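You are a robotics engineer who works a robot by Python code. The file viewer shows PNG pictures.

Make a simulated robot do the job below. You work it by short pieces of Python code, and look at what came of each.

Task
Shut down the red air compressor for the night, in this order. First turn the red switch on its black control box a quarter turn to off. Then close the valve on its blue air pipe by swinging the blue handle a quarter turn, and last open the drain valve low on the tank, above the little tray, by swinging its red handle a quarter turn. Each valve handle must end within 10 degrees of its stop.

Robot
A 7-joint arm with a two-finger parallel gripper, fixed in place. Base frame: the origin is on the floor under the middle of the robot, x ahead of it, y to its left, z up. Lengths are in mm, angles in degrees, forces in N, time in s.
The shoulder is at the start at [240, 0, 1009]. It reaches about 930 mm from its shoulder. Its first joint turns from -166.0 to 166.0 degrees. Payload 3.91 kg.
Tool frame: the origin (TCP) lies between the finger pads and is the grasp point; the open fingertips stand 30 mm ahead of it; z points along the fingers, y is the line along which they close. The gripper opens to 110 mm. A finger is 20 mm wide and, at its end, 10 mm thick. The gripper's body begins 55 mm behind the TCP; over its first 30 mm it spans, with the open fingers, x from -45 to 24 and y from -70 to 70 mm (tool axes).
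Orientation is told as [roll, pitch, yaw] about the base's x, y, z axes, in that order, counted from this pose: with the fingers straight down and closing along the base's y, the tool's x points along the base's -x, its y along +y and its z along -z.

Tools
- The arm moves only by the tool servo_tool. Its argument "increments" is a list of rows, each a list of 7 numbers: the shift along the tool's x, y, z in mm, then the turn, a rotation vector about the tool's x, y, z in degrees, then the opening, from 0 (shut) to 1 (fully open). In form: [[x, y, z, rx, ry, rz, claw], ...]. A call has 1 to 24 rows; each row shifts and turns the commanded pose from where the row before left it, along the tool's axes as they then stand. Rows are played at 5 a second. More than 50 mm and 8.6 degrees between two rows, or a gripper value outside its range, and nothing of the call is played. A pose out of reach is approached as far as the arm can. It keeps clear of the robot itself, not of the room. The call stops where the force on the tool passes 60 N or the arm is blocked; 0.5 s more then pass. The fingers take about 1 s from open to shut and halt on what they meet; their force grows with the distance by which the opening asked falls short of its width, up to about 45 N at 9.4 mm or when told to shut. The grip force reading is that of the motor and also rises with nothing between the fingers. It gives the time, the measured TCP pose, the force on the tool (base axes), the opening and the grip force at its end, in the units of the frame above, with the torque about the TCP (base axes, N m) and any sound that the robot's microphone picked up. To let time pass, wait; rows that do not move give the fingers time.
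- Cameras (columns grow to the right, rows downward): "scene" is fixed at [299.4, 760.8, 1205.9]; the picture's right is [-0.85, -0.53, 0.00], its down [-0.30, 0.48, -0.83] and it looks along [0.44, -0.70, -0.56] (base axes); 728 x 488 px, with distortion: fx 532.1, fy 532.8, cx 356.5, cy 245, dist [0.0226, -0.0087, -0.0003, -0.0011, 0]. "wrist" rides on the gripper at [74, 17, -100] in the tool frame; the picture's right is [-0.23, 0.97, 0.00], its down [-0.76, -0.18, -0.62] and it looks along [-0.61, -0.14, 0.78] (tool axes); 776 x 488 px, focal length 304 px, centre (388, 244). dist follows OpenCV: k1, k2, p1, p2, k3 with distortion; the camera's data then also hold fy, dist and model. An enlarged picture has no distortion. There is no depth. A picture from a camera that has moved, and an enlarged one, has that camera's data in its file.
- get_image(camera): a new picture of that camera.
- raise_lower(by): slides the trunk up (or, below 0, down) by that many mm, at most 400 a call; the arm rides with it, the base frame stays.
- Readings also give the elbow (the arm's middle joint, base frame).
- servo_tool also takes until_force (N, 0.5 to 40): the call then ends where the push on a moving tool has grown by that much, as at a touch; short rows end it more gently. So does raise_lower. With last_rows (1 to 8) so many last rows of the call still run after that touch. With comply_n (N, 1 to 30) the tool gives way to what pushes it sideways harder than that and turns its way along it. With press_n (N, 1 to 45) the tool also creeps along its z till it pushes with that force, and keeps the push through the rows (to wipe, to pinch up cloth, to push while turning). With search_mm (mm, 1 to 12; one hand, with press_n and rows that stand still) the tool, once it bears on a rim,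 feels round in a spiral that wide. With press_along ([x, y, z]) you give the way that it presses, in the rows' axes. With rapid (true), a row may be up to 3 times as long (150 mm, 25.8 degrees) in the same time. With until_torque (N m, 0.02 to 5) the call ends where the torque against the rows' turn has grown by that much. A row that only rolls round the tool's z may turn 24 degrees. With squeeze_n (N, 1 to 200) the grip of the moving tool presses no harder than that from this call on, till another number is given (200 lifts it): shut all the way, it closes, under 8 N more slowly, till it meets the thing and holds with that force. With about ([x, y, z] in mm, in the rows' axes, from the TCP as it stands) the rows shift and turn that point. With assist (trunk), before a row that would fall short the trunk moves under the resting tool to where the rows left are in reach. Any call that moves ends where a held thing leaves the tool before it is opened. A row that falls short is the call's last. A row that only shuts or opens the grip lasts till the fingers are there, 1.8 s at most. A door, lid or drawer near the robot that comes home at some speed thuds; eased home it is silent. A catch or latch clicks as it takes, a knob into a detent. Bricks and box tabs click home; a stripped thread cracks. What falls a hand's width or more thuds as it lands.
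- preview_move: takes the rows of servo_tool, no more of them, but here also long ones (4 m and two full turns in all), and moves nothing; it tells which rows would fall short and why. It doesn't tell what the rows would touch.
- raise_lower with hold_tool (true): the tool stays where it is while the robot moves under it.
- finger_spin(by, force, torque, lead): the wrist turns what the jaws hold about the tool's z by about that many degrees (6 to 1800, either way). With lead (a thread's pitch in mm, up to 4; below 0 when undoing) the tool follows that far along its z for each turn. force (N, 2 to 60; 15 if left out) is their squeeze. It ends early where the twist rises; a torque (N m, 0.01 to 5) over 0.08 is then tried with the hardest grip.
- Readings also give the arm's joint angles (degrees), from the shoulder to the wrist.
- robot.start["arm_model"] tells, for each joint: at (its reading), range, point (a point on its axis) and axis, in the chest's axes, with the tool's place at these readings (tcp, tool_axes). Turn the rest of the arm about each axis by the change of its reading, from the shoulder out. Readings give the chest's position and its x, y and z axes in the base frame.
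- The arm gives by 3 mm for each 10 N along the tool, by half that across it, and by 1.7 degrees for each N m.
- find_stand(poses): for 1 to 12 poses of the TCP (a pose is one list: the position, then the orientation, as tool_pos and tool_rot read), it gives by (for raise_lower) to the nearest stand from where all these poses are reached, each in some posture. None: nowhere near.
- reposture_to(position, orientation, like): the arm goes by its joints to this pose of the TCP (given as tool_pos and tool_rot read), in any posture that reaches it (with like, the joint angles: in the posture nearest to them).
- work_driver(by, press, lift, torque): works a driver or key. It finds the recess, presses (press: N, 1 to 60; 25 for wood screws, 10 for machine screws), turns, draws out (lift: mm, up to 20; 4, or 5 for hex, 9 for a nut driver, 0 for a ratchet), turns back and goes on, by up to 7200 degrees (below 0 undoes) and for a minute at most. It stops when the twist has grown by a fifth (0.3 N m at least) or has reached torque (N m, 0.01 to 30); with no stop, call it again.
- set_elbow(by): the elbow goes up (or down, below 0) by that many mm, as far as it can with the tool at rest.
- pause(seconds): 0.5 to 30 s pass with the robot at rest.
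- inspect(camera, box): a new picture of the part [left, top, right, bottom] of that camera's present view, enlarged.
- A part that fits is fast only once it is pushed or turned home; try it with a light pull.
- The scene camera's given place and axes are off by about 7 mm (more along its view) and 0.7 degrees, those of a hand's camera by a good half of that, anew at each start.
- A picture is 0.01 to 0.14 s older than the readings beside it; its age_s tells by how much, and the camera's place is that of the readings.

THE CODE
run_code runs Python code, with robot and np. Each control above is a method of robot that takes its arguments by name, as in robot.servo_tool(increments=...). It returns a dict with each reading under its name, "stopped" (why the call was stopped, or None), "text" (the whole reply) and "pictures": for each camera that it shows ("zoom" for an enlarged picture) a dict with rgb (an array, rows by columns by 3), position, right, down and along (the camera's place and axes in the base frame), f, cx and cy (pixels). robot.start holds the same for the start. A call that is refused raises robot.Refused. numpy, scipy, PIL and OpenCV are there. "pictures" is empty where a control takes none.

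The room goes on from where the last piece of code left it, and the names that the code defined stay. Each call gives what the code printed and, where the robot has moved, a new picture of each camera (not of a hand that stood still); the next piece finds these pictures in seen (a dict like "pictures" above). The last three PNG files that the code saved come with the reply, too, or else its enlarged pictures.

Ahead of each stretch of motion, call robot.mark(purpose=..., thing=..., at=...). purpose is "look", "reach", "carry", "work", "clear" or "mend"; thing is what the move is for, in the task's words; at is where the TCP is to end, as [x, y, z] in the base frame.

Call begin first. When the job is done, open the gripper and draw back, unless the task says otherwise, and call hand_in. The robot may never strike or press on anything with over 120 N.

Request:
begin()

```text
The code runs in /workdir/runs/start0.
time: 0.0
tool_pos: [442.7, 336.1, 888.0]
tool_rot: [0.0, 0.1, 0.0]
force: [0.5, 0.2, 0.5]
moment: [0.03, 0.03, -0.02]
opening: 110.2
grip_force: 0.1
joint angles: [-0.3, 81.3, -71.3, 123.8, 93.1, -110.4, 123.3]
elbow: [596.7, 34.6, 965.7]
trunk travel left (down, up): [-524.0, 158.0]
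chest position: [139.5, -0.5, 1008.4]
chest axes: [[1.0, -0.0002, 0.0], [0.0002, 1.0, 0.0], [0.0, 0.0, 1.0]]
at 0 s; pictures: scene, wrist
```

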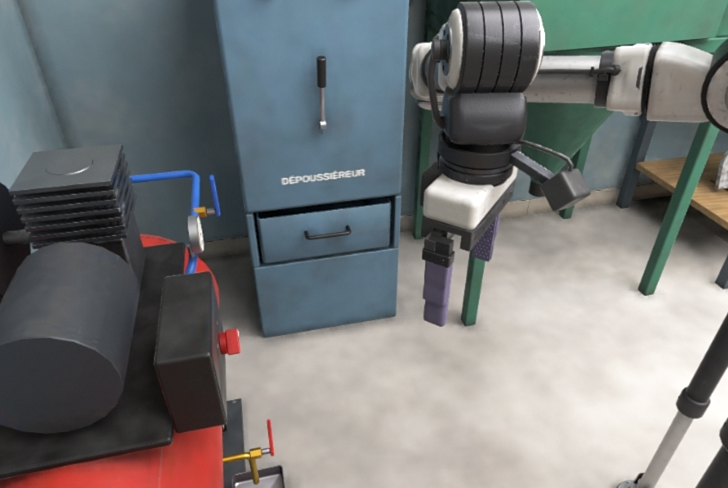

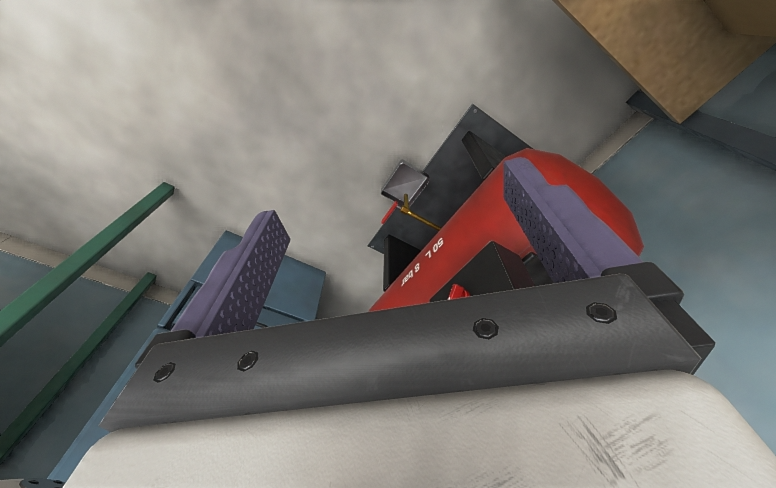

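```python
import json
print(robot.start.keys())
print(robot.start['arm_model'])
for k,v in robot.start['pictures'].items():
    print(k,{a:b for a,b in v.items() if a!='rgb'})
from PIL import Image
Z={}
for n,b in [('sw',[170,290,290,370]),('bl',[140,155,260,275]),('dr',[200,400,320,488])]:
    r=robot.inspect(camera='scene',box=b)
    Z[n]=r['pictures']['zoom']
    print(r['text'])
    Image.fromarray(Z[n]['rgb']).save(n+'.png')
```

```text
dict_keys(['stopped', 'text', 'time', 'tool_pos', 'tool_rot', 'force', 'moment', 'opening', 'grip_force', 'joint angles', 'elbow', 'trunk travel left (down, up)', 'chest position', 'chest axes', 'pictures', 'arm_model'])
{'at': [-0.33, 81.31, -71.27, 123.8, 93.12, -110.36, 123.26], 'range': [[-164.0, 164.0], [-66.0, 124.0], [-147.0, 147.0], [2.0, 147.0], [-164.0, 164.0], [-115.0, 115.0], [-172.0, 172.0]], 'point': [[100.0, 0.0, 100.0], [100.0, 0.0, 0.0], [206.8, 0.6, -16.3], [457.4, 35.4, -43.2], [428.0, 144.5, -1.3], [302.1, 336.5, 83.8], [302.1, 336.5, 13.8]], 'axis': [[0.0, 0.0, -1.0], [0.0057, -1.0, 0.0], [0.9885, 0.0056, -0.151], [0.1449, -0.3203, 0.9362], [-0.5141, 0.7841, 0.3478], [0.8363, 0.5483, 0.0], [0.0, -0.0001, -1.0]], 'slides': [False, False, False, False, False, False, False], 'tcp': [302.1, 336.4, -121.2], 'tool_axes': [[-1.0, 0.0002, 0.0], [0.0002, 1.0, -0.0001], [0.0, -0.0001, -1.0]]}
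scene {'position': array([ 299.4,  760.8, 1205.9]), 'right': array([-0.849 , -0.5284,  0.    ]), 'down': array([-0.2978,  0.4784, -0.8261]), 'along': array([ 0.4366, -0.7014, -0.5635]), 'f': 532.1, 'cx': 356.5, 'cy': 245.0, 'fy': 532.8, 'dist': array([ 0.0226, -0.0087, -0.0003, -0.0011,  0.    ]), 'model': 'radial', 'age_s': 0.031}
wrist {'position': array([368.4, 352. , 989. ]), 'right': array([0.2273, 0.9739, 0.0019]), 'down': array([ 0.7616, -0.1789,  0.6228]), 'along': array([ 0.6069, -0.1401, -0.7823]), 'f': 304.0, 'cx': 388.0, 'cy': 244.0, 'age_s': 0.049}
6.08 times; it has an f, cx and cy of its own
4.06 times; it has an f, cx and cy of its own
5.55 times; it has an f, cx and cy of its own
at 3 s; pictures: sw.png, bl.png, dr.png
```

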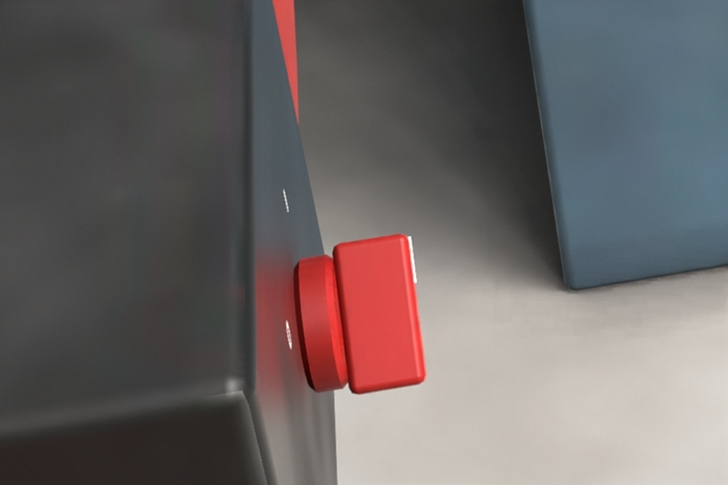

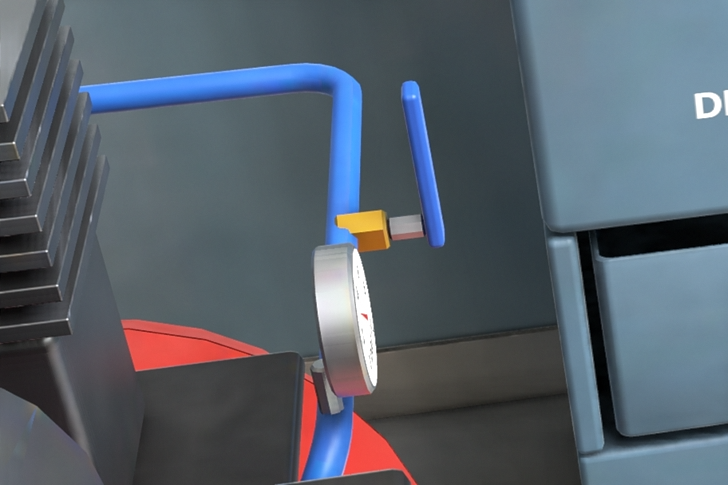

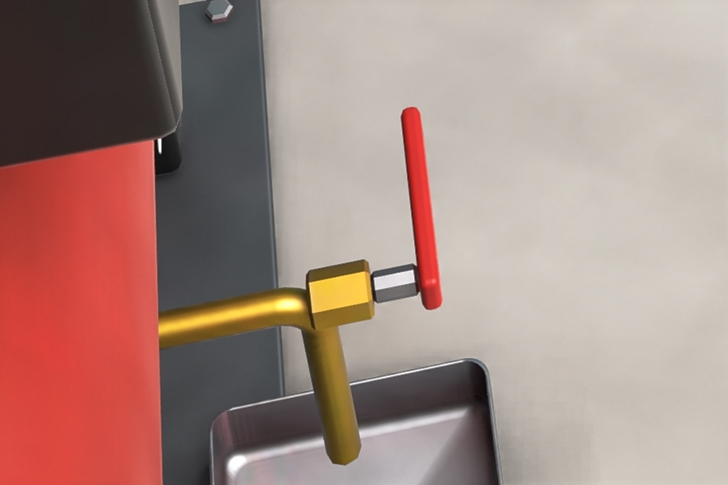

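```python
for n,b in [('wsw',[420,235,540,315]),('wdr',[360,150,470,250]),('wall',[340,90,660,330])]:
    r=robot.inspect(camera='wrist',box=b)
    Z[n]=r['pictures']['zoom']
    print(r['text'])
    Image.fromarray(Z[n]['rgb']).save(n+'.png')
for k,v in Z.items():
    print(k,v['rgb'].shape,{a:b for a,b in v.items() if a!='rgb'})
```

```text
6.10 times; it has an f, cx and cy of its own
4.88 times; it has an f, cx and cy of its own
2.03 times; it has an f, cx and cy of its own
sw (485, 728, 3) {'position': array([ 299.4,  760.8, 1205.9]), 'right': array([-0.849 , -0.5284,  0.    ]), 'down': array([-0.2978,  0.4784, -0.8261]), 'along': array([ 0.4366, -0.7014, -0.5635]), 'f': 3234.7, 'cx': 1130.3, 'cy': -272.3, 'age_s': 0.045}
bl (485, 728, 3) {'position': array([ 299.4,  760.8, 1205.9]), 'right': array([-0.849 , -0.5284,  0.    ]), 'down': array([-0.2978,  0.4784, -0.8261]), 'along': array([ 0.4366, -0.7014, -0.5635]), 'f': 2158.7, 'cx': 996.3, 'cy': 363.8, 'age_s': 0.028}
dr (485, 728, 3) {'position': array([ 299.4,  760.8, 1205.9]), 'right': array([-0.849 , -0.5284,  0.    ]), 'down': array([-0.2978,  0.4784, -0.8261]), 'along': array([ 0.4366, -0.7014, -0.5635]), 'f': 2951.4, 'cx': 896.2, 'cy': -855.4, 'age_s': 0.032}
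wsw (488, 776, 3) {'position': array([368.3, 352. , 989. ]), 'right': array([0.227 , 0.9739, 0.0019]), 'down': array([ 0.7616, -0.1787,  0.6229]), 'along': array([ 0.6069, -0.14  , -0.7823]), 'f': 1854.4, 'cx': -173.2, 'cy': 54.9, 'age_s': 0.054}
wdr (488, 776, 3) {'position': array([368.3, 352. , 989. ]), 'right': array([0.227 , 0.9739, 0.0019]), 'down': array([ 0.7616, -0.1787,  0.6229]), 'along': array([ 0.6069, -0.14  , -0.7823]), 'f': 1483.5, 'cx': 256.2, 'cy': 458.7, 'age_s': 0.045}
wall (488, 776, 3) {'position': array([368.3, 352. , 989. ]), 'right': array([0.227 , 0.9739, 0.0019]), 'down': array([ 0.7616, -0.1787,  0.6229]), 'along': array([ 0.6069, -0.14  , -0.7823]), 'f': 618.1, 'cx': 160.3, 'cy': 313.1, 'age_s': 0.049}
at 5 s; pictures: wsw.png, wdr.png, wall.png
```

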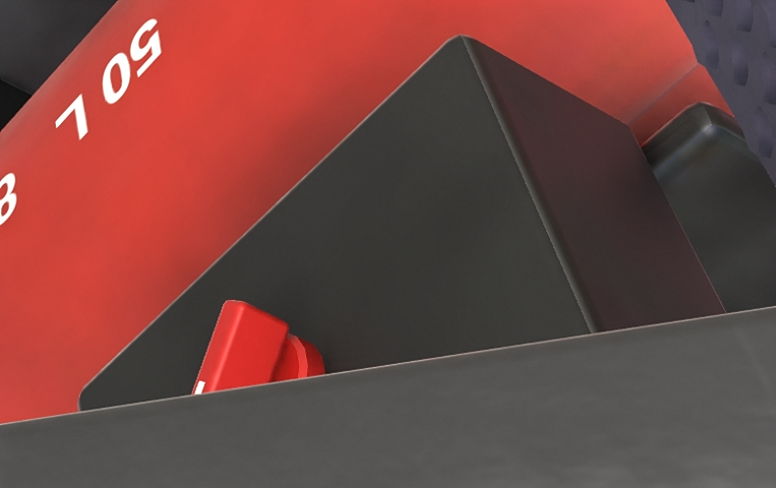

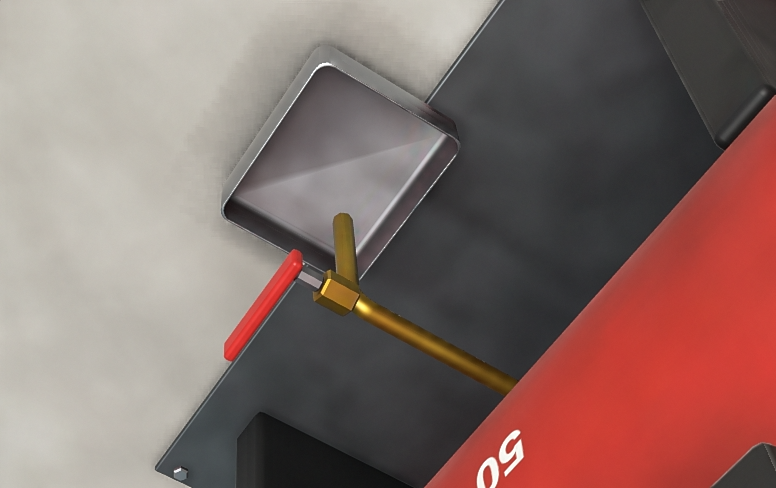

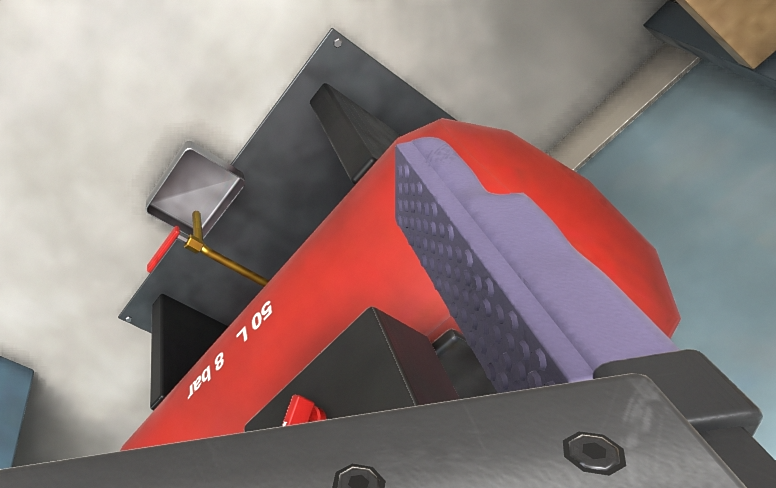

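```python
import cv2
from scipy.spatial.transform import Rotation as Rot
np.set_printoptions(precision=3,suppress=True)
def ray(p,u,v):
    if 'dist' in p:
        K=np.array([[p['f'],0,p['cx']],[0,p['fy'],p['cy']],[0,0,1]])
        x,y=cv2.undistortPoints(np.array([[[u,v]]],float),K,np.array(p['dist']))[0,0]
    else:
        x=(u-p['cx'])/p['f'];y=(v-p['cy'])/p['f']
    d=np.array(p['along'])+x*np.array(p['right'])+y*np.array(p['down'])
    return np.array(p['position'],float),d/np.linalg.norm(d)
def tri(*obs):
    A=np.zeros((3,3));b=np.zeros(3);R=[]
    for p,u,v in obs:
        o,d=ray(p,u,v);M=np.eye(3)-np.outer(d,d);A+=M;b+=M@o;R.append((o,M))
    X=np.linalg.solve(A,b)
    return X,[round(float(np.linalg.norm(M@(X-o))),1) for o,M in R]
def proj(p,X):
    d=np.array(X)-p['position'];z=d@p['along']
    return np.array([p['cx']+p['f']*(d@p['right'])/z,p['cy']+p['f']*(d@p['down'])/z])
def onplane(p,u,v,P,n):
    o,d=ray(p,u,v);n=np.array(n,float);return o+d*((np.array(P)-o)@n)/(d@n)
S0=robot.start['pictures']['scene'];W0=robot.start['pictures']['wrist']
print('tip',tri((Z['dr'],411,110),(Z['wdr'],229,357)))
print('piv end',tri((Z['dr'],431,305),(Z['wdr'],297,254)))
print('brass',tri((Z['dr'],340,293),(Z['wdr'],337,293)))
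print('spout',tri((Z['dr'],343,458),(Z['wdr'],342,216)))
print('sw corner',tri((Z['sw'],423,380),(Z['wsw'],236,302)))
print('box corner',tri((S0,226,424),(Z['wsw'],462,36)))
# base plate edge
a=onplane(Z['wall'],333,29,[0,0,8],[0,0,1]);b=onplane(Z['wall'],119,317,[0,0,8],[0,0,1]);print(a,b,np.degrees(np.arctan2(*(a-b)[[1,0]])))
a=onplane(Z['dr'],259,0,[0,0,8],[0,0,1]);b=onplane(Z['dr'],283,395,[0,0,8],[0,0,1]);print(a,b,np.degrees(np.arctan2(*(b-a)[[1,0]])))
a=onplane(Z['wsw'],452,38,[0,0,640],[0,0,1]);b=onplane(Z['wsw'],82,392,[0,0,640],[0,0,1]);print(a,b,np.degrees(np.arctan2(*(a-b)[[1,0]])))
```

```text
tip (array([869.134, 219.458, 226.742]), [6.6, 6.6])
piv end (array([817.825, 273.781, 206.229]), [7.5, 7.5])
brass (array([845.087, 292.722, 215.784]), [7.0, 7.0])
spout (array([853.489, 299.106, 108.349]), [7.3, 7.3])
sw corner (array([740.09 , 378.501, 640.568]), [4.5, 4.5])
box corner (array([708.667, 452.76 , 584.283]), [5.7, 5.7])
[662.457 548.782   8.   ] [1120.01    92.161    8.   ] 135.05840365325327
[1095.465   91.428    8.   ] [937.798 250.77    8.   ] 134.6974305277197
[668.166 436.209 640.   ] [773.543 331.932 640.   ] 135.30050490085463
at 5 s; pictures: none, as the robot has not moved
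```

```python
AM=robot.start['arm_model']
q0=np.array(AM['at']);PT=np.array(AM['point']);AX=np.array(AM['axis']);RNG=np.array(AM['range'])
R0=np.array([[-1,0,0],[0,1,0],[0,0,-1.]]).T
def rpy2R(r): return Rot.from_euler('xyz',r,degrees=True).as_matrix()@R0
def R2rpy(R): return Rot.from_matrix(R@R0.T).as_euler('xyz',degrees=True)
def fk(q,chest):
    R=np.eye(3);t=np.zeros(3);pts=[]
    for i in range(7):
        pts.append(R@PT[i]+t+chest)
        Ri=Rot.from_rotvec(AX[i]/np.linalg.norm(AX[i])*np.radians(q[i]-q0[i])).as_matrix()
        t=t+R@(PT[i]-Ri@PT[i]);R=R@Ri
    return R@np.array(AM['tcp'])+t+chest,R@np.array(AM['tool_axes']).T,np.array(pts)
from scipy.optimize import least_squares
def ik(P,R,qs,chest,w=0.02):
    def f(q):
        p,r,_=fk(q,chest)
        return np.r_[p-P,Rot.from_matrix(r@R.T).as_rotvec()*300,w*(q-qs)]
    s=least_squares(f,np.clip(qs,RNG[:,0]+.01,RNG[:,1]-.01),bounds=(RNG[:,0],RNG[:,1]))
    return s.x,np.linalg.norm(s.fun[:6])
A=np.array([1,1,0])/2**.5; RT=np.array([1,-1,0])/2**.5; UP=np.array([0,0,1.])
def Rface(th,a=None):
    # tool z along a; tool x at clock angle th (0=up, +=clockwise seen from the front)
    a=A if a is None else a/np.linalg.norm(a)
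    rt=np.cross(a,UP);rt/=np.linalg.norm(rt);up=np.cross(rt,a)
    x=np.cos(np.radians(th))*up+np.sin(np.radians(th))*rt
    return np.array([x,np.cross(a,x),a]).T
def rows_from(poses,claws):
    rows=[]
    for (p0,r0),(p1,r1),c in zip(poses[:-1],poses[1:],claws):
        rows.append([*map(float,r0.T@(p1-p0)),*map(float,Rot.from_matrix(r0.T@r1).as_rotvec(degrees=True)),float(c)])
    return rows
def line(p0,r0,p1,r1,n,via=None,ease=True):
    rv=Rot.from_matrix(r0.T@r1).as_rotvec();out=[]
    w=np.ones(n)
    if ease and n>=6: w[0]=w[-1]=.4;w[1]=w[-2]=.8
    ss=np.r_[0,np.cumsum(w)/w.sum()]
    for s in ss:
        p=(1-s)*p0+s*p1 if via is None else (1-s)**2*p0+2*s*(1-s)*np.array(via)+s*s*p1
        out.append((p,r0@Rot.from_rotvec(rv*s).as_matrix()))
    return out
last=robot.start
def cur(): return np.array(last['tool_pos'],float),rpy2R(last['tool_rot'])
chest=np.array(last['chest position'])
print(fk(q0,chest))
SW=np.array([750,370,654.])
p0,r0=cur()
for th in (225,45):
    P=SW-A*110
    ps=line(p0,r0,P,Rface(th),24)
    q=q0.copy()
    for i,(p,r) in enumerate(ps):
        q,e=ik(p,r,q,chest)
        if i%4==0: print(i,q.round(0),round(e,1),fk(q,chest)[2][[3,5]].round(0).tolist())
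    print(robot.preview_move(increments=rows_from(ps,[.5]*24))['text'])
```

```text
(array([441.6, 335.9, 887.2]), array([[-1.,  0.,  0.],
       [ 0.,  1., -0.],
       [ 0., -0., -1.]]), array([[ 239.5,   -0.5, 1108.4],
       [ 239.5,   -0.5, 1008.4],
       [ 346.3,    0.1,  992.1],
       [ 596.9,   34.9,  965.2],
       [ 567.5,  144. , 1007.1],
       [ 441.6,  336. , 1092.2],
       [ 441.6,  336. , 1022.2]]))
0 [  -0.   81.  -71.  124.   93. -110.  123.] 0.0 [[597.0, 35.0, 965.0], [443.0, 336.0, 1093.0]]
4 [   7.   79.  -77.  131.   77. -104.  119.] 0.0 [[596.0, -12.0, 947.0], [444.0, 298.0, 1054.0]]
8 [ 18.  75. -87. 137.  54. -93. 114.] 0.0 [[582.0, -76.0, 919.0], [447.0, 252.0, 992.0]]
12 [  29.   71. -102.  139.   28.  -78.  113.] 0.0 [[552.0, -136.0, 887.0], [455.0, 212.0, 916.0]]
16 [  40.   65. -115.  134.   -1.  -60.  115.] 0.0 [[506.0, -180.0, 843.0], [472.0, 179.0, 828.0]]
20 [  51.   53. -123.  122.  -31.  -40.  124.] 0.0 [[438.0, -197.0, 778.0], [498.0, 157.0, 733.0]]
24 [  65.   35. -124.  108.  -70.  -18.  144.] 0.0 [[346.0, -162.0, 703.0], [527.0, 147.0, 654.0]]
every row is in reach
0 [  -0.   81.  -71.  124.   93. -110.  123.] 0.0 [[597.0, 35.0, 965.0], [443.0, 336.0, 1093.0]]
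4 [  12.   69.  -71.  125.   88. -100.  128.] 0.0 [[579.0, -39.0, 889.0], [513.0, 278.0, 1049.0]]
8 [ 28.  50. -74. 126.  81. -87. 132.] 0.0 [[506.0, -104.0, 787.0], [570.0, 201.0, 970.0]]
12 [ 46.  30. -81. 124.  75. -76. 133.] 0.0 [[392.0, -110.0, 699.0], [588.0, 139.0, 873.0]]
16 [  77.   18. -106.  120.   74.  -58.  137.] 0.0 [[295.0, -91.0, 663.0], [574.0, 108.0, 777.0]]
20 [  93.   20. -127.  114.   77.  -27.  148.] 0.0 [[263.0, -106.0, 663.0], [546.0, 116.0, 697.0]]
24 [ 109.   15. -145.  108.   62.   -9.  172.] 0.0 [[237.0, -69.0, 653.0], [527.0, 147.0, 654.0]]
every row is in reach
at 8 s; pictures: scene, wrist
```

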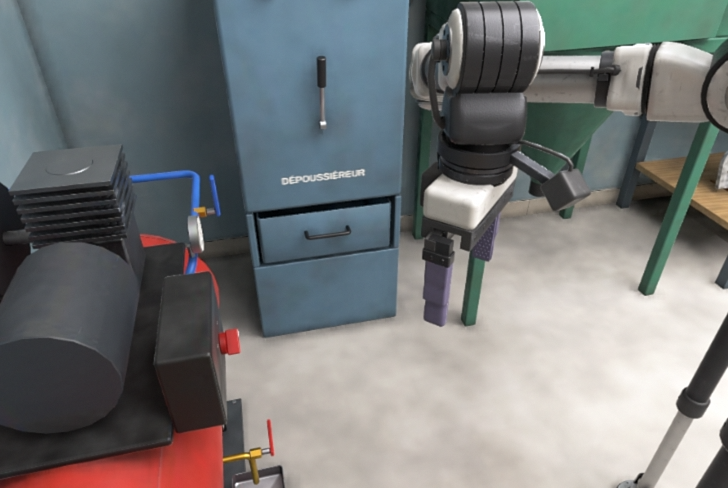

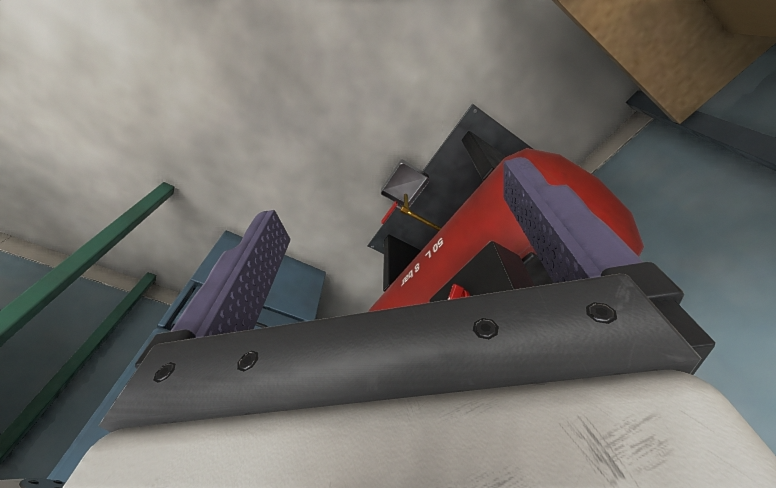

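```python
for n,uv in [('cab L',(265,336)),('cab R',(396,316)),('green leg',(468,324)),('green leg2',(647,293)),('green leg3',(418,241)),('tripod',(635,484))]:
    print(n,onplane(S0,*uv,[0,0,0],[0,0,1]))
for n,uv in [('I',(285,200)),('O',(288,333)),('disc top',(297,262)),('disc bot',(315,391))]:
    print(n,onplane(Z['sw'],*uv,[0,0,654],RT*0+np.array([0,0,1])),onplane(Z['sw'],*uv,SW,RT))
for n,uv in [('bar top',(410,236)),('bar bot',(425,382)),('bar base top',(333,246)),('bar base bot',(350,392))]:
    X=onplane(Z['sw'],*uv,SW,RT);print(n,X,X@A)
```

```text
cab L [1209.357 -145.05     0.   ]
cab R [ 897.186 -451.065    0.   ]
green leg [ 676.822 -542.306    0.   ]
green leg2 [  201.621 -1027.768     0.   ]
green leg3 [1036.613 -896.829    0.   ]
tripod [ 121.199 -227.115    0.   ]
I [795.524 362.706 654.   ] [766.22  386.22  686.599]
O [762.041 396.278 654.   ] [770.004 390.004 644.501]
disc top [777.317 377.396 654.   ] [766.263 386.263 666.765]
disc bot [743.333 406.783 654.   ] [767.506 387.506 623.948]
bar top [747.297 367.297 669.443] 788.136538986032
bar bot [748.948 368.948 620.946] 790.4719528352787
bar base top [760.006 380.006 670.045] 806.1098547856446
bar base bot [761.757 381.757 621.7  ] 808.5865099750694
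at 8 s; pictures: none, as the robot has not moved
```

```python
p0,r0=cur()
P=SW-A*105
robot.mark(purpose='reach',thing='red switch on the black control box',at=[float(v) for v in SW-A*16])
ps=line(p0,r0,P,Rface(225),18)
rows=rows_from(ps,np.linspace(1,.45,19)[1:])
print(np.linalg.norm(np.array(rows)[:,:3],axis=1).max(),np.linalg.norm(np.array(rows)[:,3:6],axis=1).max())
last=robot.servo_tool(increments=rows)
print(last['text'],P)
```

```text
20.287372967258143 5.492117833950962
time: 11.6
tool_pos: [675.1, 295.1, 654.4]
tool_rot: [90.1, -45.2, -45.0]
force: [-0.1, -0.2, 0.3]
moment: [-0.01, 0.0, 0.04]
opening: 49.1
grip_force: 0.0
joint angles: [55.3, 43.9, -123.4, 107.6, -70.9, -27.4, 153.3]
elbow: [399.1, -176.7, 735.2]
joints allow a turn about the tool's z of: [180.0, -350.0]
trunk travel left (down, up): [-524.0, 158.0]
chest position: [141.0, -0.7, 1008.2]
chest axes: [[1.0, 0.0, 0.0], [0.0, 1.0, 0.0], [0.0, 0.0, 1.0]] [675.754 295.754 654.   ]
at 12 s; pictures: scene, wrist
```

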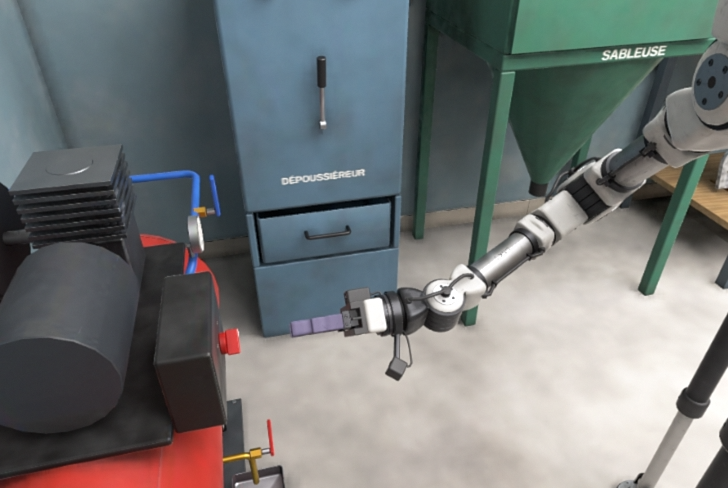

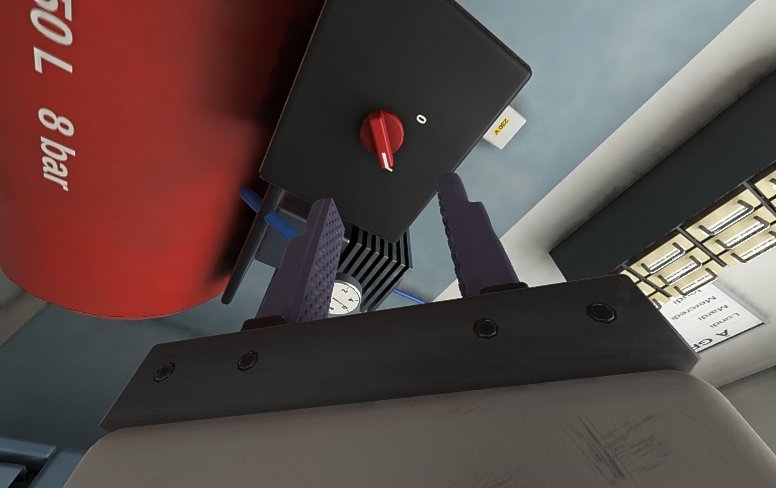

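```python
W1=seen['wrist'];S1=seen['scene']
def zoom(n,cam,b):
    r=robot.inspect(camera=cam,box=b);Z[n]=r['pictures']['zoom'];Image.fromarray(Z[n]['rgb']).save(n+'.png');return Z[n]
zoom('w1sw','wrist',[320,95,460,185]);zoom('s1sw','scene',[205,290,355,390]);zoom('w1box','wrist',[220,0,600,320])
print({a:b for a,b in W1.items() if a!='rgb'})
```

```text
{'position': array([559.8, 269.8, 615.4]), 'right': array([-0.376,  0.377,  0.847]), 'down': array([ 0.027, -0.909,  0.416]), 'along': array([0.926, 0.18 , 0.332]), 'f': 304.0, 'cx': 388.0, 'cy': 244.0, 'age_s': 0.022}
at 14 s; pictures: w1sw.png, s1sw.png, w1box.png
```

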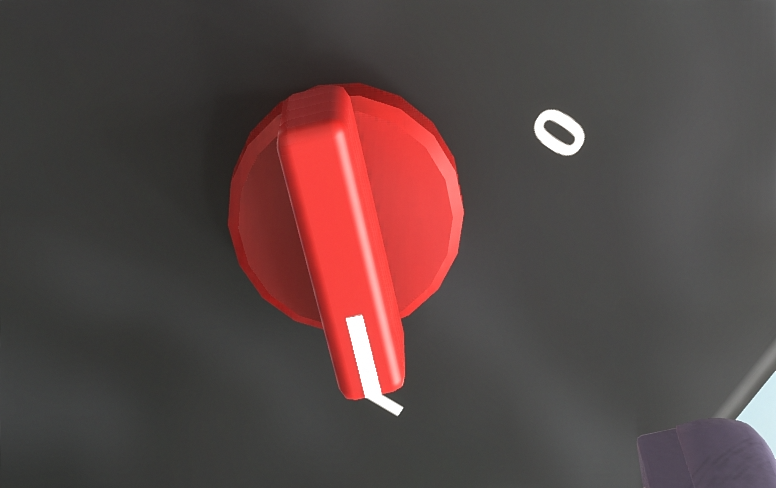

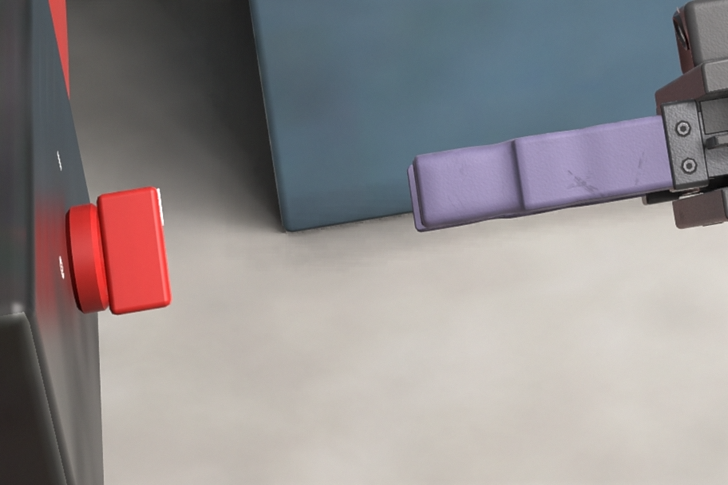

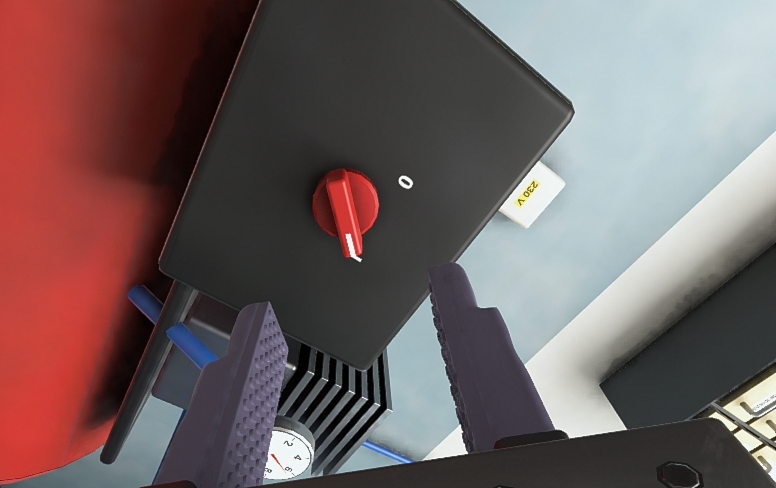

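```python
T0=(np.array(robot.start['tool_pos']),rpy2R(robot.start['tool_rot']));T1=cur()
Z['S0']=S0;Z['W0']=W0;Z['W1']=W1;Z['S1']=S1
TOOL={'wsw':T0,'wdr':T0,'wall':T0,'W0':T0,'W1':T1,'w1sw':T1,'w1box':T1}
def camfix(n,x):
    p=dict(Z[n]);C=np.array([p['right'],p['down'],p['along']]).T
    e=x[6:12] if n[0] in 'wW' else x[:6]
    C2=C@Rot.from_rotvec(np.radians(e[3:])).as_matrix()
    p['position']=p['position']+C@e[:3];p['right'],p['down'],p['along']=C2.T
    return p
OBS={
 'O':[('sw',288,334),('w1sw',559,132)],
 'markin':[('sw',415,282),('w1sw',354,317)],
 'markout':[('sw',410,237),('w1sw',373,396)],
 'barbot':[('sw',424,381),('w1sw',311,131),('wsw',235,302)],
 'dtip':[('dr',411,110),('wdr',229,357)],
 'dpiv':[('dr',430,295),('wdr',297,256)],
 'brass':[('dr',340,293),('wdr',337,293)],
 'spout':[('dr',343,455),('wdr',342,219)],
 'boxBR':[('wsw',79,399),('w1box',159,270)],
 'boxTL':[('sw',245,388),('w1box',574,109)],
}
KN=[]
def tp(T,v): return T[0]+T[1]@np.array(v,float)
KN+=[('s1sw',420,191,tp(T1,[0,33,30])),('s1sw',411.5,198,tp(T1,[0,-24.5,30]))]
def BA():
    names=list(OBS)
    X0=np.concatenate([np.zeros(12)]+[tri(*[(Z[n],u,v) for n,u,v in OBS[k]])[0] for k in names])
    def res(x):
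        r=[x[:3]/np.array([5,5,8]),x[3:6]/.5,x[6:9]/3,x[9:12]/.3]
        cams={}
        def one(n,u,v,X,s):
            if n not in cams: cams[n]=camfix(n,x)
            o,d=ray(cams[n],u,v);e=X-o;L=np.linalg.norm(e)
            return np.cross(d,e)/(s+L*2/Z[n]['f'])
        for i,k in enumerate(names):
            for n,u,v in OBS[k]: r.append(one(n,u,v,x[12+3*i:15+3*i],.4))
        for n,u,v,X in KN: r.append(one(n,u,v,X,.7))
        return np.concatenate(r)
    s=least_squares(res,X0)
    print('cost',s.cost,'cam',s.x[:12])
    return s.x,{k:s.x[12+3*i:15+3*i] for i,k in enumerate(names)}
xb,PTS=BA()
F=np.array([A,RT,UP])
for k,v in PTS.items(): print(k,v,F@v,'tool',T1[1].T@(v-T1[0]))
for n,v in [('w1box',[10,24.5,30]),('w1box',[10,-24.5,30]),('w1box',[-10,-24.5,30]),('w1sw',[10,24.5,30])]:
    print(proj(Z[n],tp(T1,v)),proj(camfix(n,xb),tp(T1,v)))
```

```text
cost 1.7345150886222926 cam [-1.05   0.565  1.269  0.182 -0.157  0.269  0.336 -2.654 -0.74   0.235
  0.067 -0.029]
O [753.881 406.093 670.6  ] [820.225 245.923 670.6  ] tool [  4.555  27.344 134.238]
markin [753.153 366.905 655.117] [792.001 273.119 655.117] tool [ -3.622  -2.815 105.961]
markout [758.498 361.323 662.837] [791.833 280.845 662.837] tool [-14.544  -2.857 105.793]
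barbot [741.875 379.142 638.708] [792.678 256.491 638.708] tool [ 19.738  -2.579 106.639]
dtip [871.493 220.191 224.308] [771.938 460.54  224.308] tool [ 170.004 -439.33    85.136]
dpiv [818.151 275.214 211.323] [773.125 383.914 211.323] tool [ 233.211 -394.111   86.403]
brass [846.545 293.991 214.579] [806.481 390.714 214.579] tool [ 226.109 -396.7    119.754]
spout [854.59  300.56  110.631] [816.814 391.758 110.631] tool [ 299.132 -470.703  129.958]
boxBR [834.21  329.56  584.142] [822.91  356.842 584.142] tool [ -12.254 -112.287  136.679]
boxTL [710.457 453.652 717.185] [823.15  181.589 717.185] tool [ 16.831 105.813 137.3  ]
[424.556 257.931] [422.493 269.448]
[268.662 290.732] [267.556 301.468]
[288.567 341.932] [287.357 351.73 ]
[626.627 401.992] [619.293 442.939]
at 14 s; pictures: none, as the robot has not moved
```

```python
c=onplane(camfix('w1sw',xb),346,213,tp(T1,[0,0,124]),A);print('disc',T1[1].T@(c-T1[0]))
G=tp(T1,[3,-3,89.5]);print(G,F@G)
p0,r0=cur()
robot.mark(purpose='reach',thing='red switch on the black control box',at=[float(v) for v in G])
ps=line(p0,r0,G,Rface(225),8,via=G-A*45)
last=robot.servo_tool(increments=rows_from(ps,np.linspace(.45,.3,9)[1:]))
print(last['text'])
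zoom('w2sw','wrist',[300,170,500,300]);zoom('s2sw','scene',[205,290,355,390]);
```

```text
disc [  3.61   -2.426 123.996]
[738.322 358.458 650.267] [775.54  268.605 650.267]
time: 16.6
tool_pos: [738.7, 359.4, 649.5]
tool_rot: [89.7, -44.8, -44.7]
force: [0.8, -0.9, -0.7]
moment: [-0.01, 0.01, -0.01]
opening: 32.1
grip_force: 0.1
joint angles: [36.2, 39.9, -105.6, 92.9, -68.5, -23.9, 153.8]
elbow: [441.6, -103.2, 728.7]
joints allow a turn about the tool's z of: [190.0, -360.0]
trunk travel left (down, up): [-524.0, 158.0]
chest position: [139.3, 0.2, 1010.2]
chest axes: [[1.0, 0.0, 0.0], [0.0, 1.0, 0.0], [0.0, 0.0, 1.0]]
at 17 s; pictures: scene, wrist, w2sw.png, s2sw.png
```

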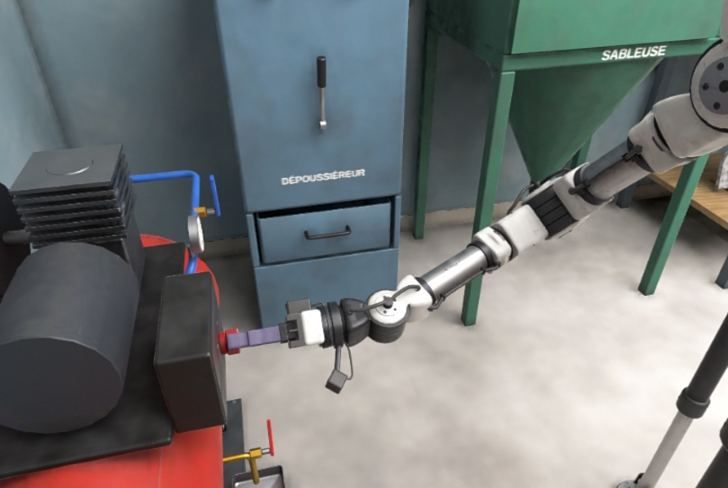

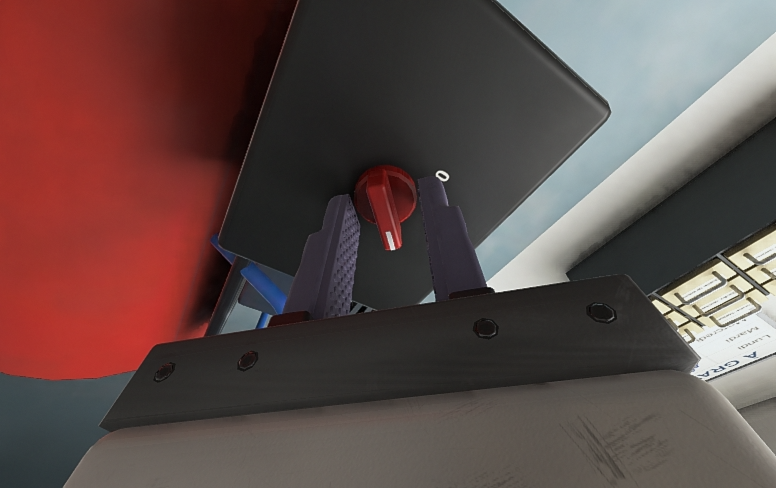

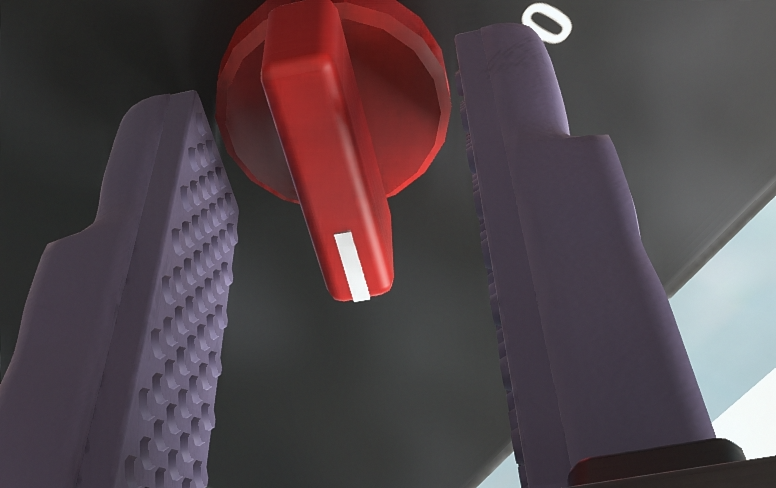

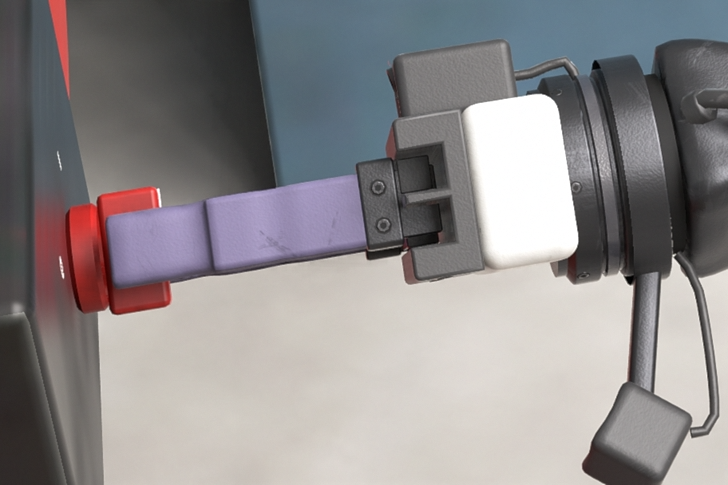

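```python
T2=cur();TOOL['w2sw']=T2
robot.mark(purpose='work',thing='red switch on the black control box',at=[float(v) for v in G])
last=robot.servo_tool(increments=[[0,0,0,0,0,0,0]],squeeze_n=30)
print(last['text'])
if 6<last['opening']<16 and np.linalg.norm(last['force'])<15:
    last=robot.servo_tool(increments=[[0,0,0,0,0,-a,0] for a in [4,8,10,10,10,10,10,10,8,6,4]],until_torque=1.0)
    print(last['text'])
zoom('w3sw','wrist',[290,130,510,290]);zoom('s3sw','scene',[205,290,355,390]);
```

```text
time: 18.5
tool_pos: [739.1, 358.9, 650.0]
tool_rot: [89.7, -44.9, -44.7]
force: [1.1, -3.0, -0.6]
mean force: [0.19, -0.37, 0.13]
moment: [0.03, -0.15, 0.12]
opening: 8.7
grip_force: 31.4
joint angles: [36.3, 39.8, -105.6, 92.8, -69.0, -23.8, 154.1]
elbow: [440.2, -104.0, 725.8]
joints allow a turn about the tool's z of: [190.0, -360.0]
trunk travel left (down, up): [-524.0, 158.0]
chest position: [139.6, 0.2, 1010.1]
chest axes: [[1.0, 0.0, -0.0004], [0.0, 1.0, 0.0], [0.0004, 0.0, 1.0]]
time: 21.0
tool_pos: [739.3, 358.7, 649.9]
tool_rot: [-89.9, -45.3, 134.6]
force: [4.6, -2.7, 0.6]
moment: [-0.08, 0.13, 0.01]
opening: 8.7
grip_force: 31.4
joint angles: [25.2, 60.0, -119.7, 92.7, -61.6, -44.3, 80.7]
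elbow: [530.1, -98.6, 816.4]
joints allow a turn about the tool's z of: [280.0, -270.0]
trunk travel left (down, up): [-524.0, 158.0]
chest position: [139.5, 0.1, 1010.5]
chest axes: [[1.0, -0.0001, -0.0003], [0.0001, 1.0, 0.0001], [0.0003, -0.0001, 1.0]]
heard: click
at 21 s; pictures: scene, wrist, w3sw.png, s3sw.png
```

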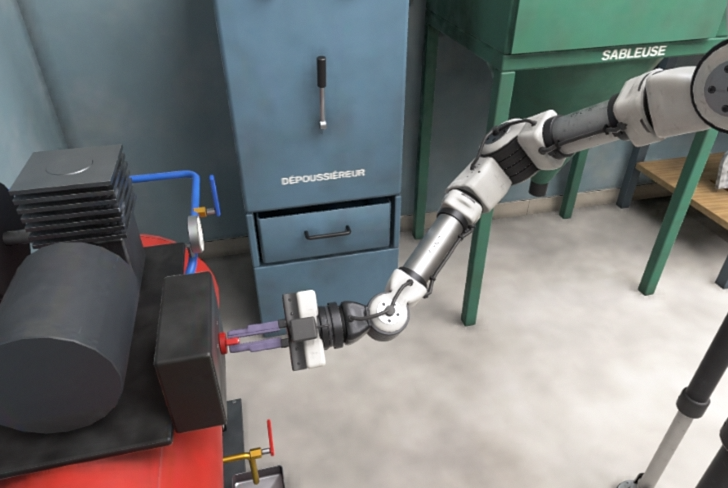

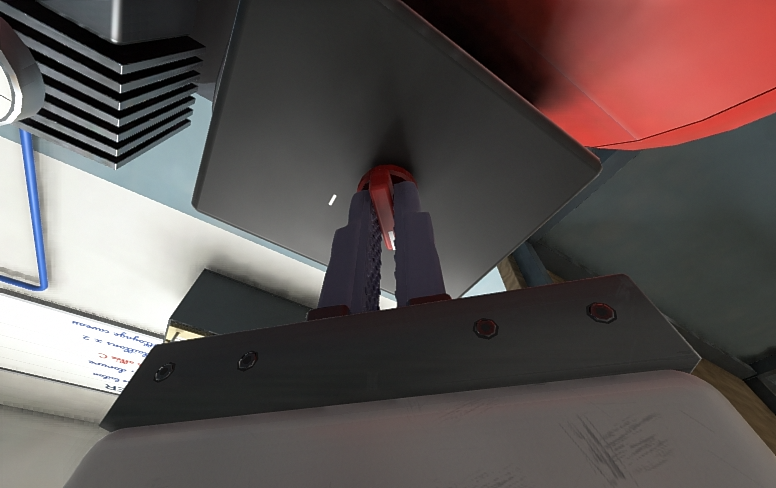

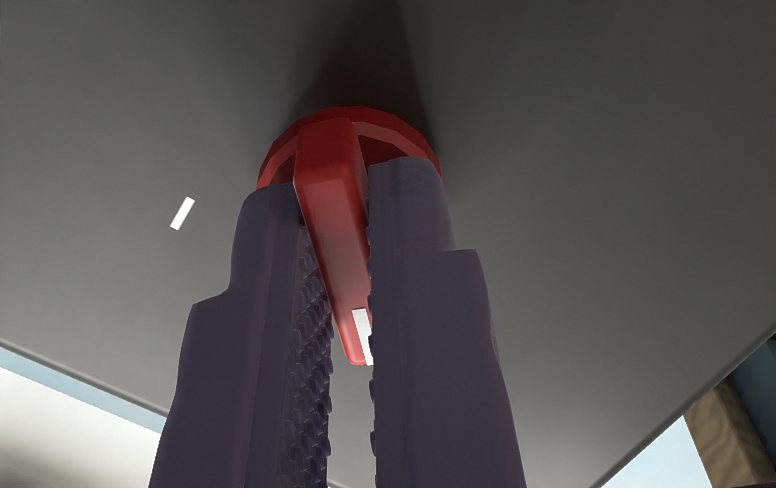

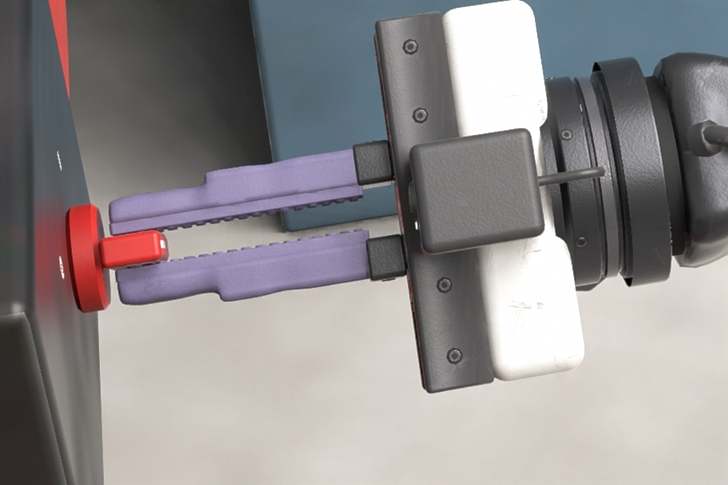

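```python
T3=cur()
cb=camfix('bl',xb);cw=camfix('w1box',xb)
g=tri((cb,365,317),(cw,277,459));print('gauge',F@g[0],g[1])
# horizontal pipe (along A): intersect in the RT/UP plane
def x2(o1,d1,o2,d2):
    M=np.array([(F@d1)[1:],-(F@d2)[1:]]).T;t=np.linalg.solve(M,(F@(o2-o1))[1:]);return F@(o1+t[0]*d1),F@(o2+t[1]*d2)
for a in [(100,98),(280,78)]:
    for b in [(367,444),(405,460)]:
        print(x2(*ray(cb,*a),*ray(cw,*b)))
for r in (480,500,520,540,560):
    print(r,[(F@onplane(cb,*uv,RT*r,RT)).round(0) for uv in [(432,227),(410,84),(342,232)]])
```

```text
gauge [838.015 478.183 713.982] [0.7, 0.7]
(array([923.344, 498.484, 816.259]), array([919.947, 498.484, 816.259]))
(array([915.561, 461.384, 833.754]), array([879.181, 461.384, 833.754]))
(array([854.789, 498.987, 816.602]), array([920.511, 498.987, 816.602]))
(array([850.086, 461.804, 834.11 ]), array([879.654, 461.804, 834.11 ]))
480 [array([805., 480., 752.]), array([804., 480., 817.]), array([841., 480., 754.])]
500 [array([807., 500., 740.]), array([805., 500., 808.]), array([843., 500., 743.])]
520 [array([808., 520., 729.]), array([807., 520., 798.]), array([846., 520., 732.])]
540 [array([809., 540., 718.]), array([808., 540., 788.]), array([848., 540., 721.])]
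560 [array([811., 560., 707.]), array([809., 560., 779.]), array([850., 560., 709.])]
at 21 s; pictures: none, as the robot has not moved
```

```python
def W(a,r,z): return A*a+RT*r+UP*z
p0,r0=cur()
PB=W(700,560,745)
for th in (0,180):
    ps=[(p0,r0),(p0-A*30,r0),(PB,Rface(th)),(W(795,560,750),Rface(th)),(W(795,592,737),Rface(th+45)),(W(795,605,705),Rface(th+90))]
    print(th,robot.preview_move(increments=rows_from(ps,[.4]*5))['text'])
    q=np.array(last['joint angles']);ch=np.array(last['chest position'])
    for (a,b),(c,d) in zip(ps[:-1],ps[1:]):
        for p,r in line(a,b,c,d,6,ease=False): q,e=ik(p,r,q,ch)
        print(q.round(0),round(e,1),fk(q,ch)[2][[3,5]].round(0).tolist())
```

```text
0 every row is in reach
[  30.   60. -123.   98.  -63.  -46.   79.] 0.0 [[518.0, -124.0, 815.0], [572.0, 193.0, 650.0]]
[  33.   97. -143.   86.  -77.  -52.    2.] 0.0 [[555.0, -176.0, 1023.0], [746.0, -46.0, 745.0]]
[  21.   92. -141.   70.  -76.  -46.    8.] 0.0 [[584.0, -110.0, 997.0], [813.0, 21.0, 750.0]]
[  21.   88. -141.   61.  -83.  -46.   61.] 0.0 [[583.0, -107.0, 974.0], [836.0, -1.0, 737.0]]
[  19.   83. -142.   52.  -87.  -48.  111.] 0.0 [[582.0, -92.0, 940.0], [845.0, -11.0, 705.0]]
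180 every row is in reach
[  30.   60. -123.   98.  -63.  -46.   79.] 0.0 [[518.0, -124.0, 815.0], [572.0, 193.0, 650.0]]
[  46.   82. -122.   89.  -90.  -32.  172.] 13.5 [[506.0, -235.0, 943.0], [736.0, -36.0, 747.0]]
[  34.   77. -113.   75.  -90.  -25.  172.] 20.4 [[544.0, -170.0, 914.0], [797.0, 34.0, 755.0]]
[ 27.  44. -54.  61. -56.  27. 135.] 0.0 [[487.0, -95.0, 765.0], [836.0, -1.0, 737.0]]
[ 25.  46. -56.  52. -42.  30. 167.] 0.0 [[498.0, -88.0, 773.0], [845.0, -11.0, 705.0]]
at 24 s; pictures: scene, wrist
```

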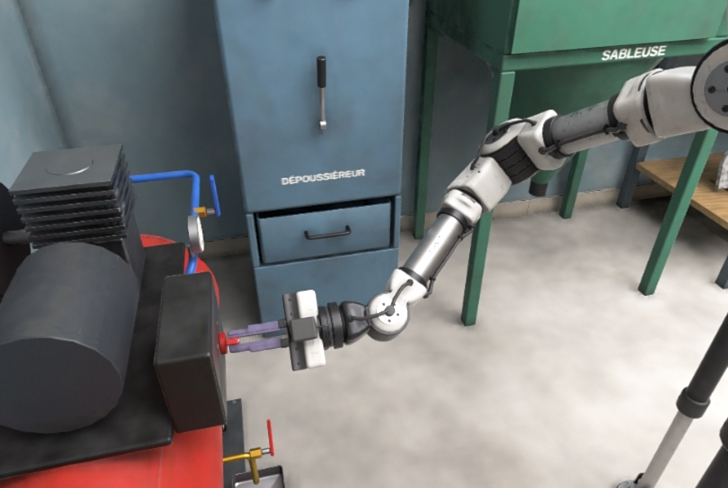

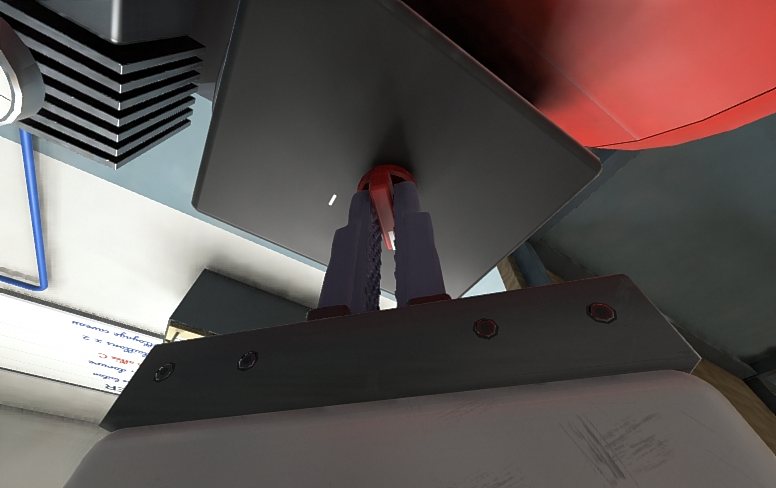

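```python
p0,r0=cur()
fl=lambda v:[float(x) for x in v]
robot.mark(purpose='clear',thing='red switch on the black control box',at=fl(p0-A*35))
last=robot.servo_tool(increments=[[0,0,0,0,0,0,.3],[0,0,-12,0,0,0,.3],[0,0,-23,0,0,0,.33]])
print(last['text'])
Z['W4']=last['pictures']['wrist'] if 'wrist' in last['pictures'] else robot.get_image(camera='wrist')['pictures']['wrist']
T4=cur()
zoom('w4sw','wrist',[300,100,480,240])
p0,r0=cur()
robot.mark(purpose='reach',thing='blue handle of the valve on the air pipe',at=fl(W(792,560,750)))
ps=line(p0,r0,PB,Rface(0),19,via=W(690,340,680))
rows=rows_from(ps,np.linspace(.33,.45,20)[1:])
print(np.linalg.norm(np.array(rows)[:,:3],axis=1).max(),np.linalg.norm(np.array(rows)[:,3:6],axis=1).max())
last=robot.servo_tool(increments=rows)
print(last['text'])
```

```text
time: 26.2
tool_pos: [713.6, 333.6, 649.8]
tool_rot: [-89.9, -45.4, 134.7]
force: [0.1, 0.5, 0.3]
moment: [0.01, -0.04, 0.03]
opening: 36.1
grip_force: 0.0
joint angles: [30.7, 60.2, -123.5, 99.0, -62.5, -45.8, 78.6]
elbow: [512.9, -129.3, 815.3]
joints allow a turn about the tool's z of: [280.0, -270.0]
trunk travel left (down, up): [-525.0, 158.0]
chest position: [139.3, 0.2, 1010.5]
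chest axes: [[1.0, 0.0, 0.0], [0.0, 1.0, 0.0], [0.0, 0.0, 1.0]]
24.660449635441502 7.781625650818403
time: 30.5
tool_pos: [889.8, 99.7, 748.9]
tool_rot: [92.1, 89.5, -42.8]
force: [0.2, 0.0, 0.5]
moment: [0.02, 0.01, -0.01]
opening: 47.8
grip_force: 0.1
joint angles: [42.0, 88.2, -129.2, 87.0, -89.2, -39.3, -0.9]
elbow: [528.1, -217.5, 976.0]
joints allow a turn about the tool's z of: [170.0, -170.0]
trunk travel left (down, up): [-525.0, 158.0]
chest position: [139.1, 0.2, 1010.0]
chest axes: [[1.0, 0.0, 0.0002], [0.0, 1.0, -0.0001], [-0.0002, 0.0001, 1.0]]
at 31 s; pictures: scene, wrist, w4sw.png
```

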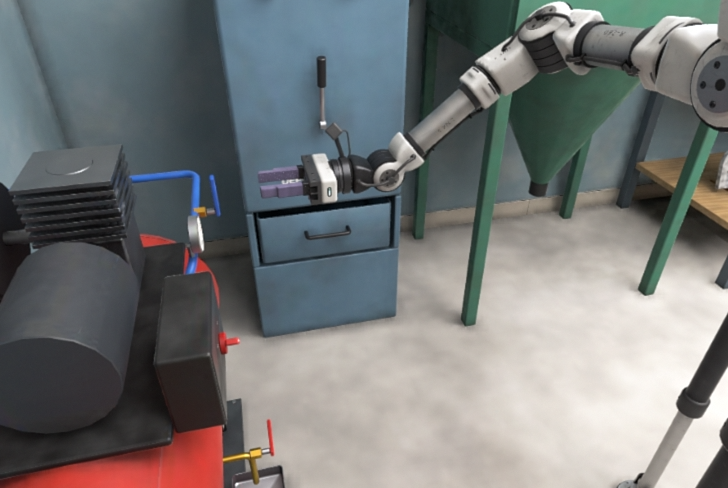

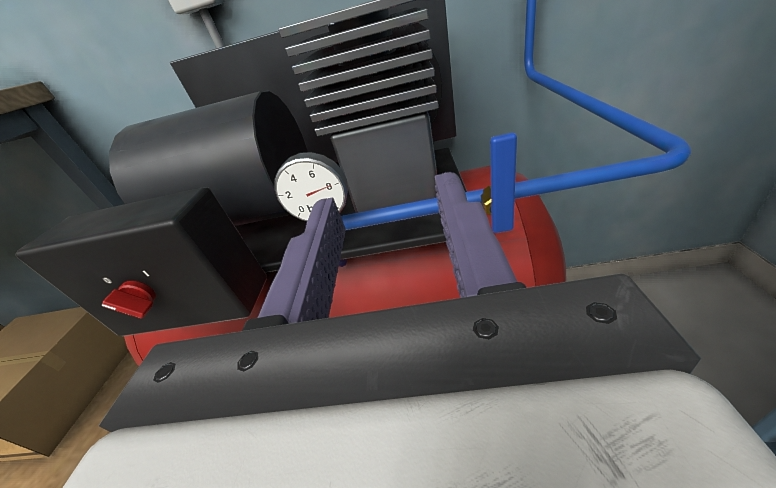

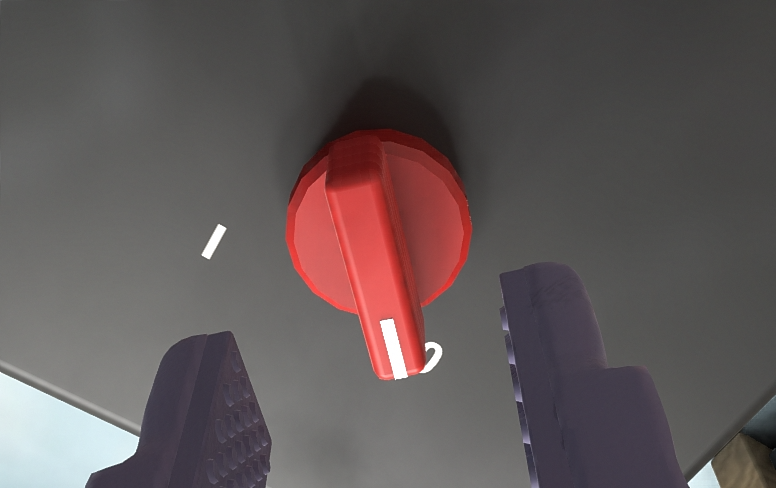

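```python
T5=cur();Z['W5']=seen['wrist'];Z['S5']=seen['scene']
zoom('w5bl','wrist',[420,120,600,245]);zoom('s5bl','scene',[180,145,320,238]);zoom('w5piv','wrist',[460,170,550,240]);
```

```text
at 31 s; pictures: w5bl.png, s5bl.png, w5piv.png
```

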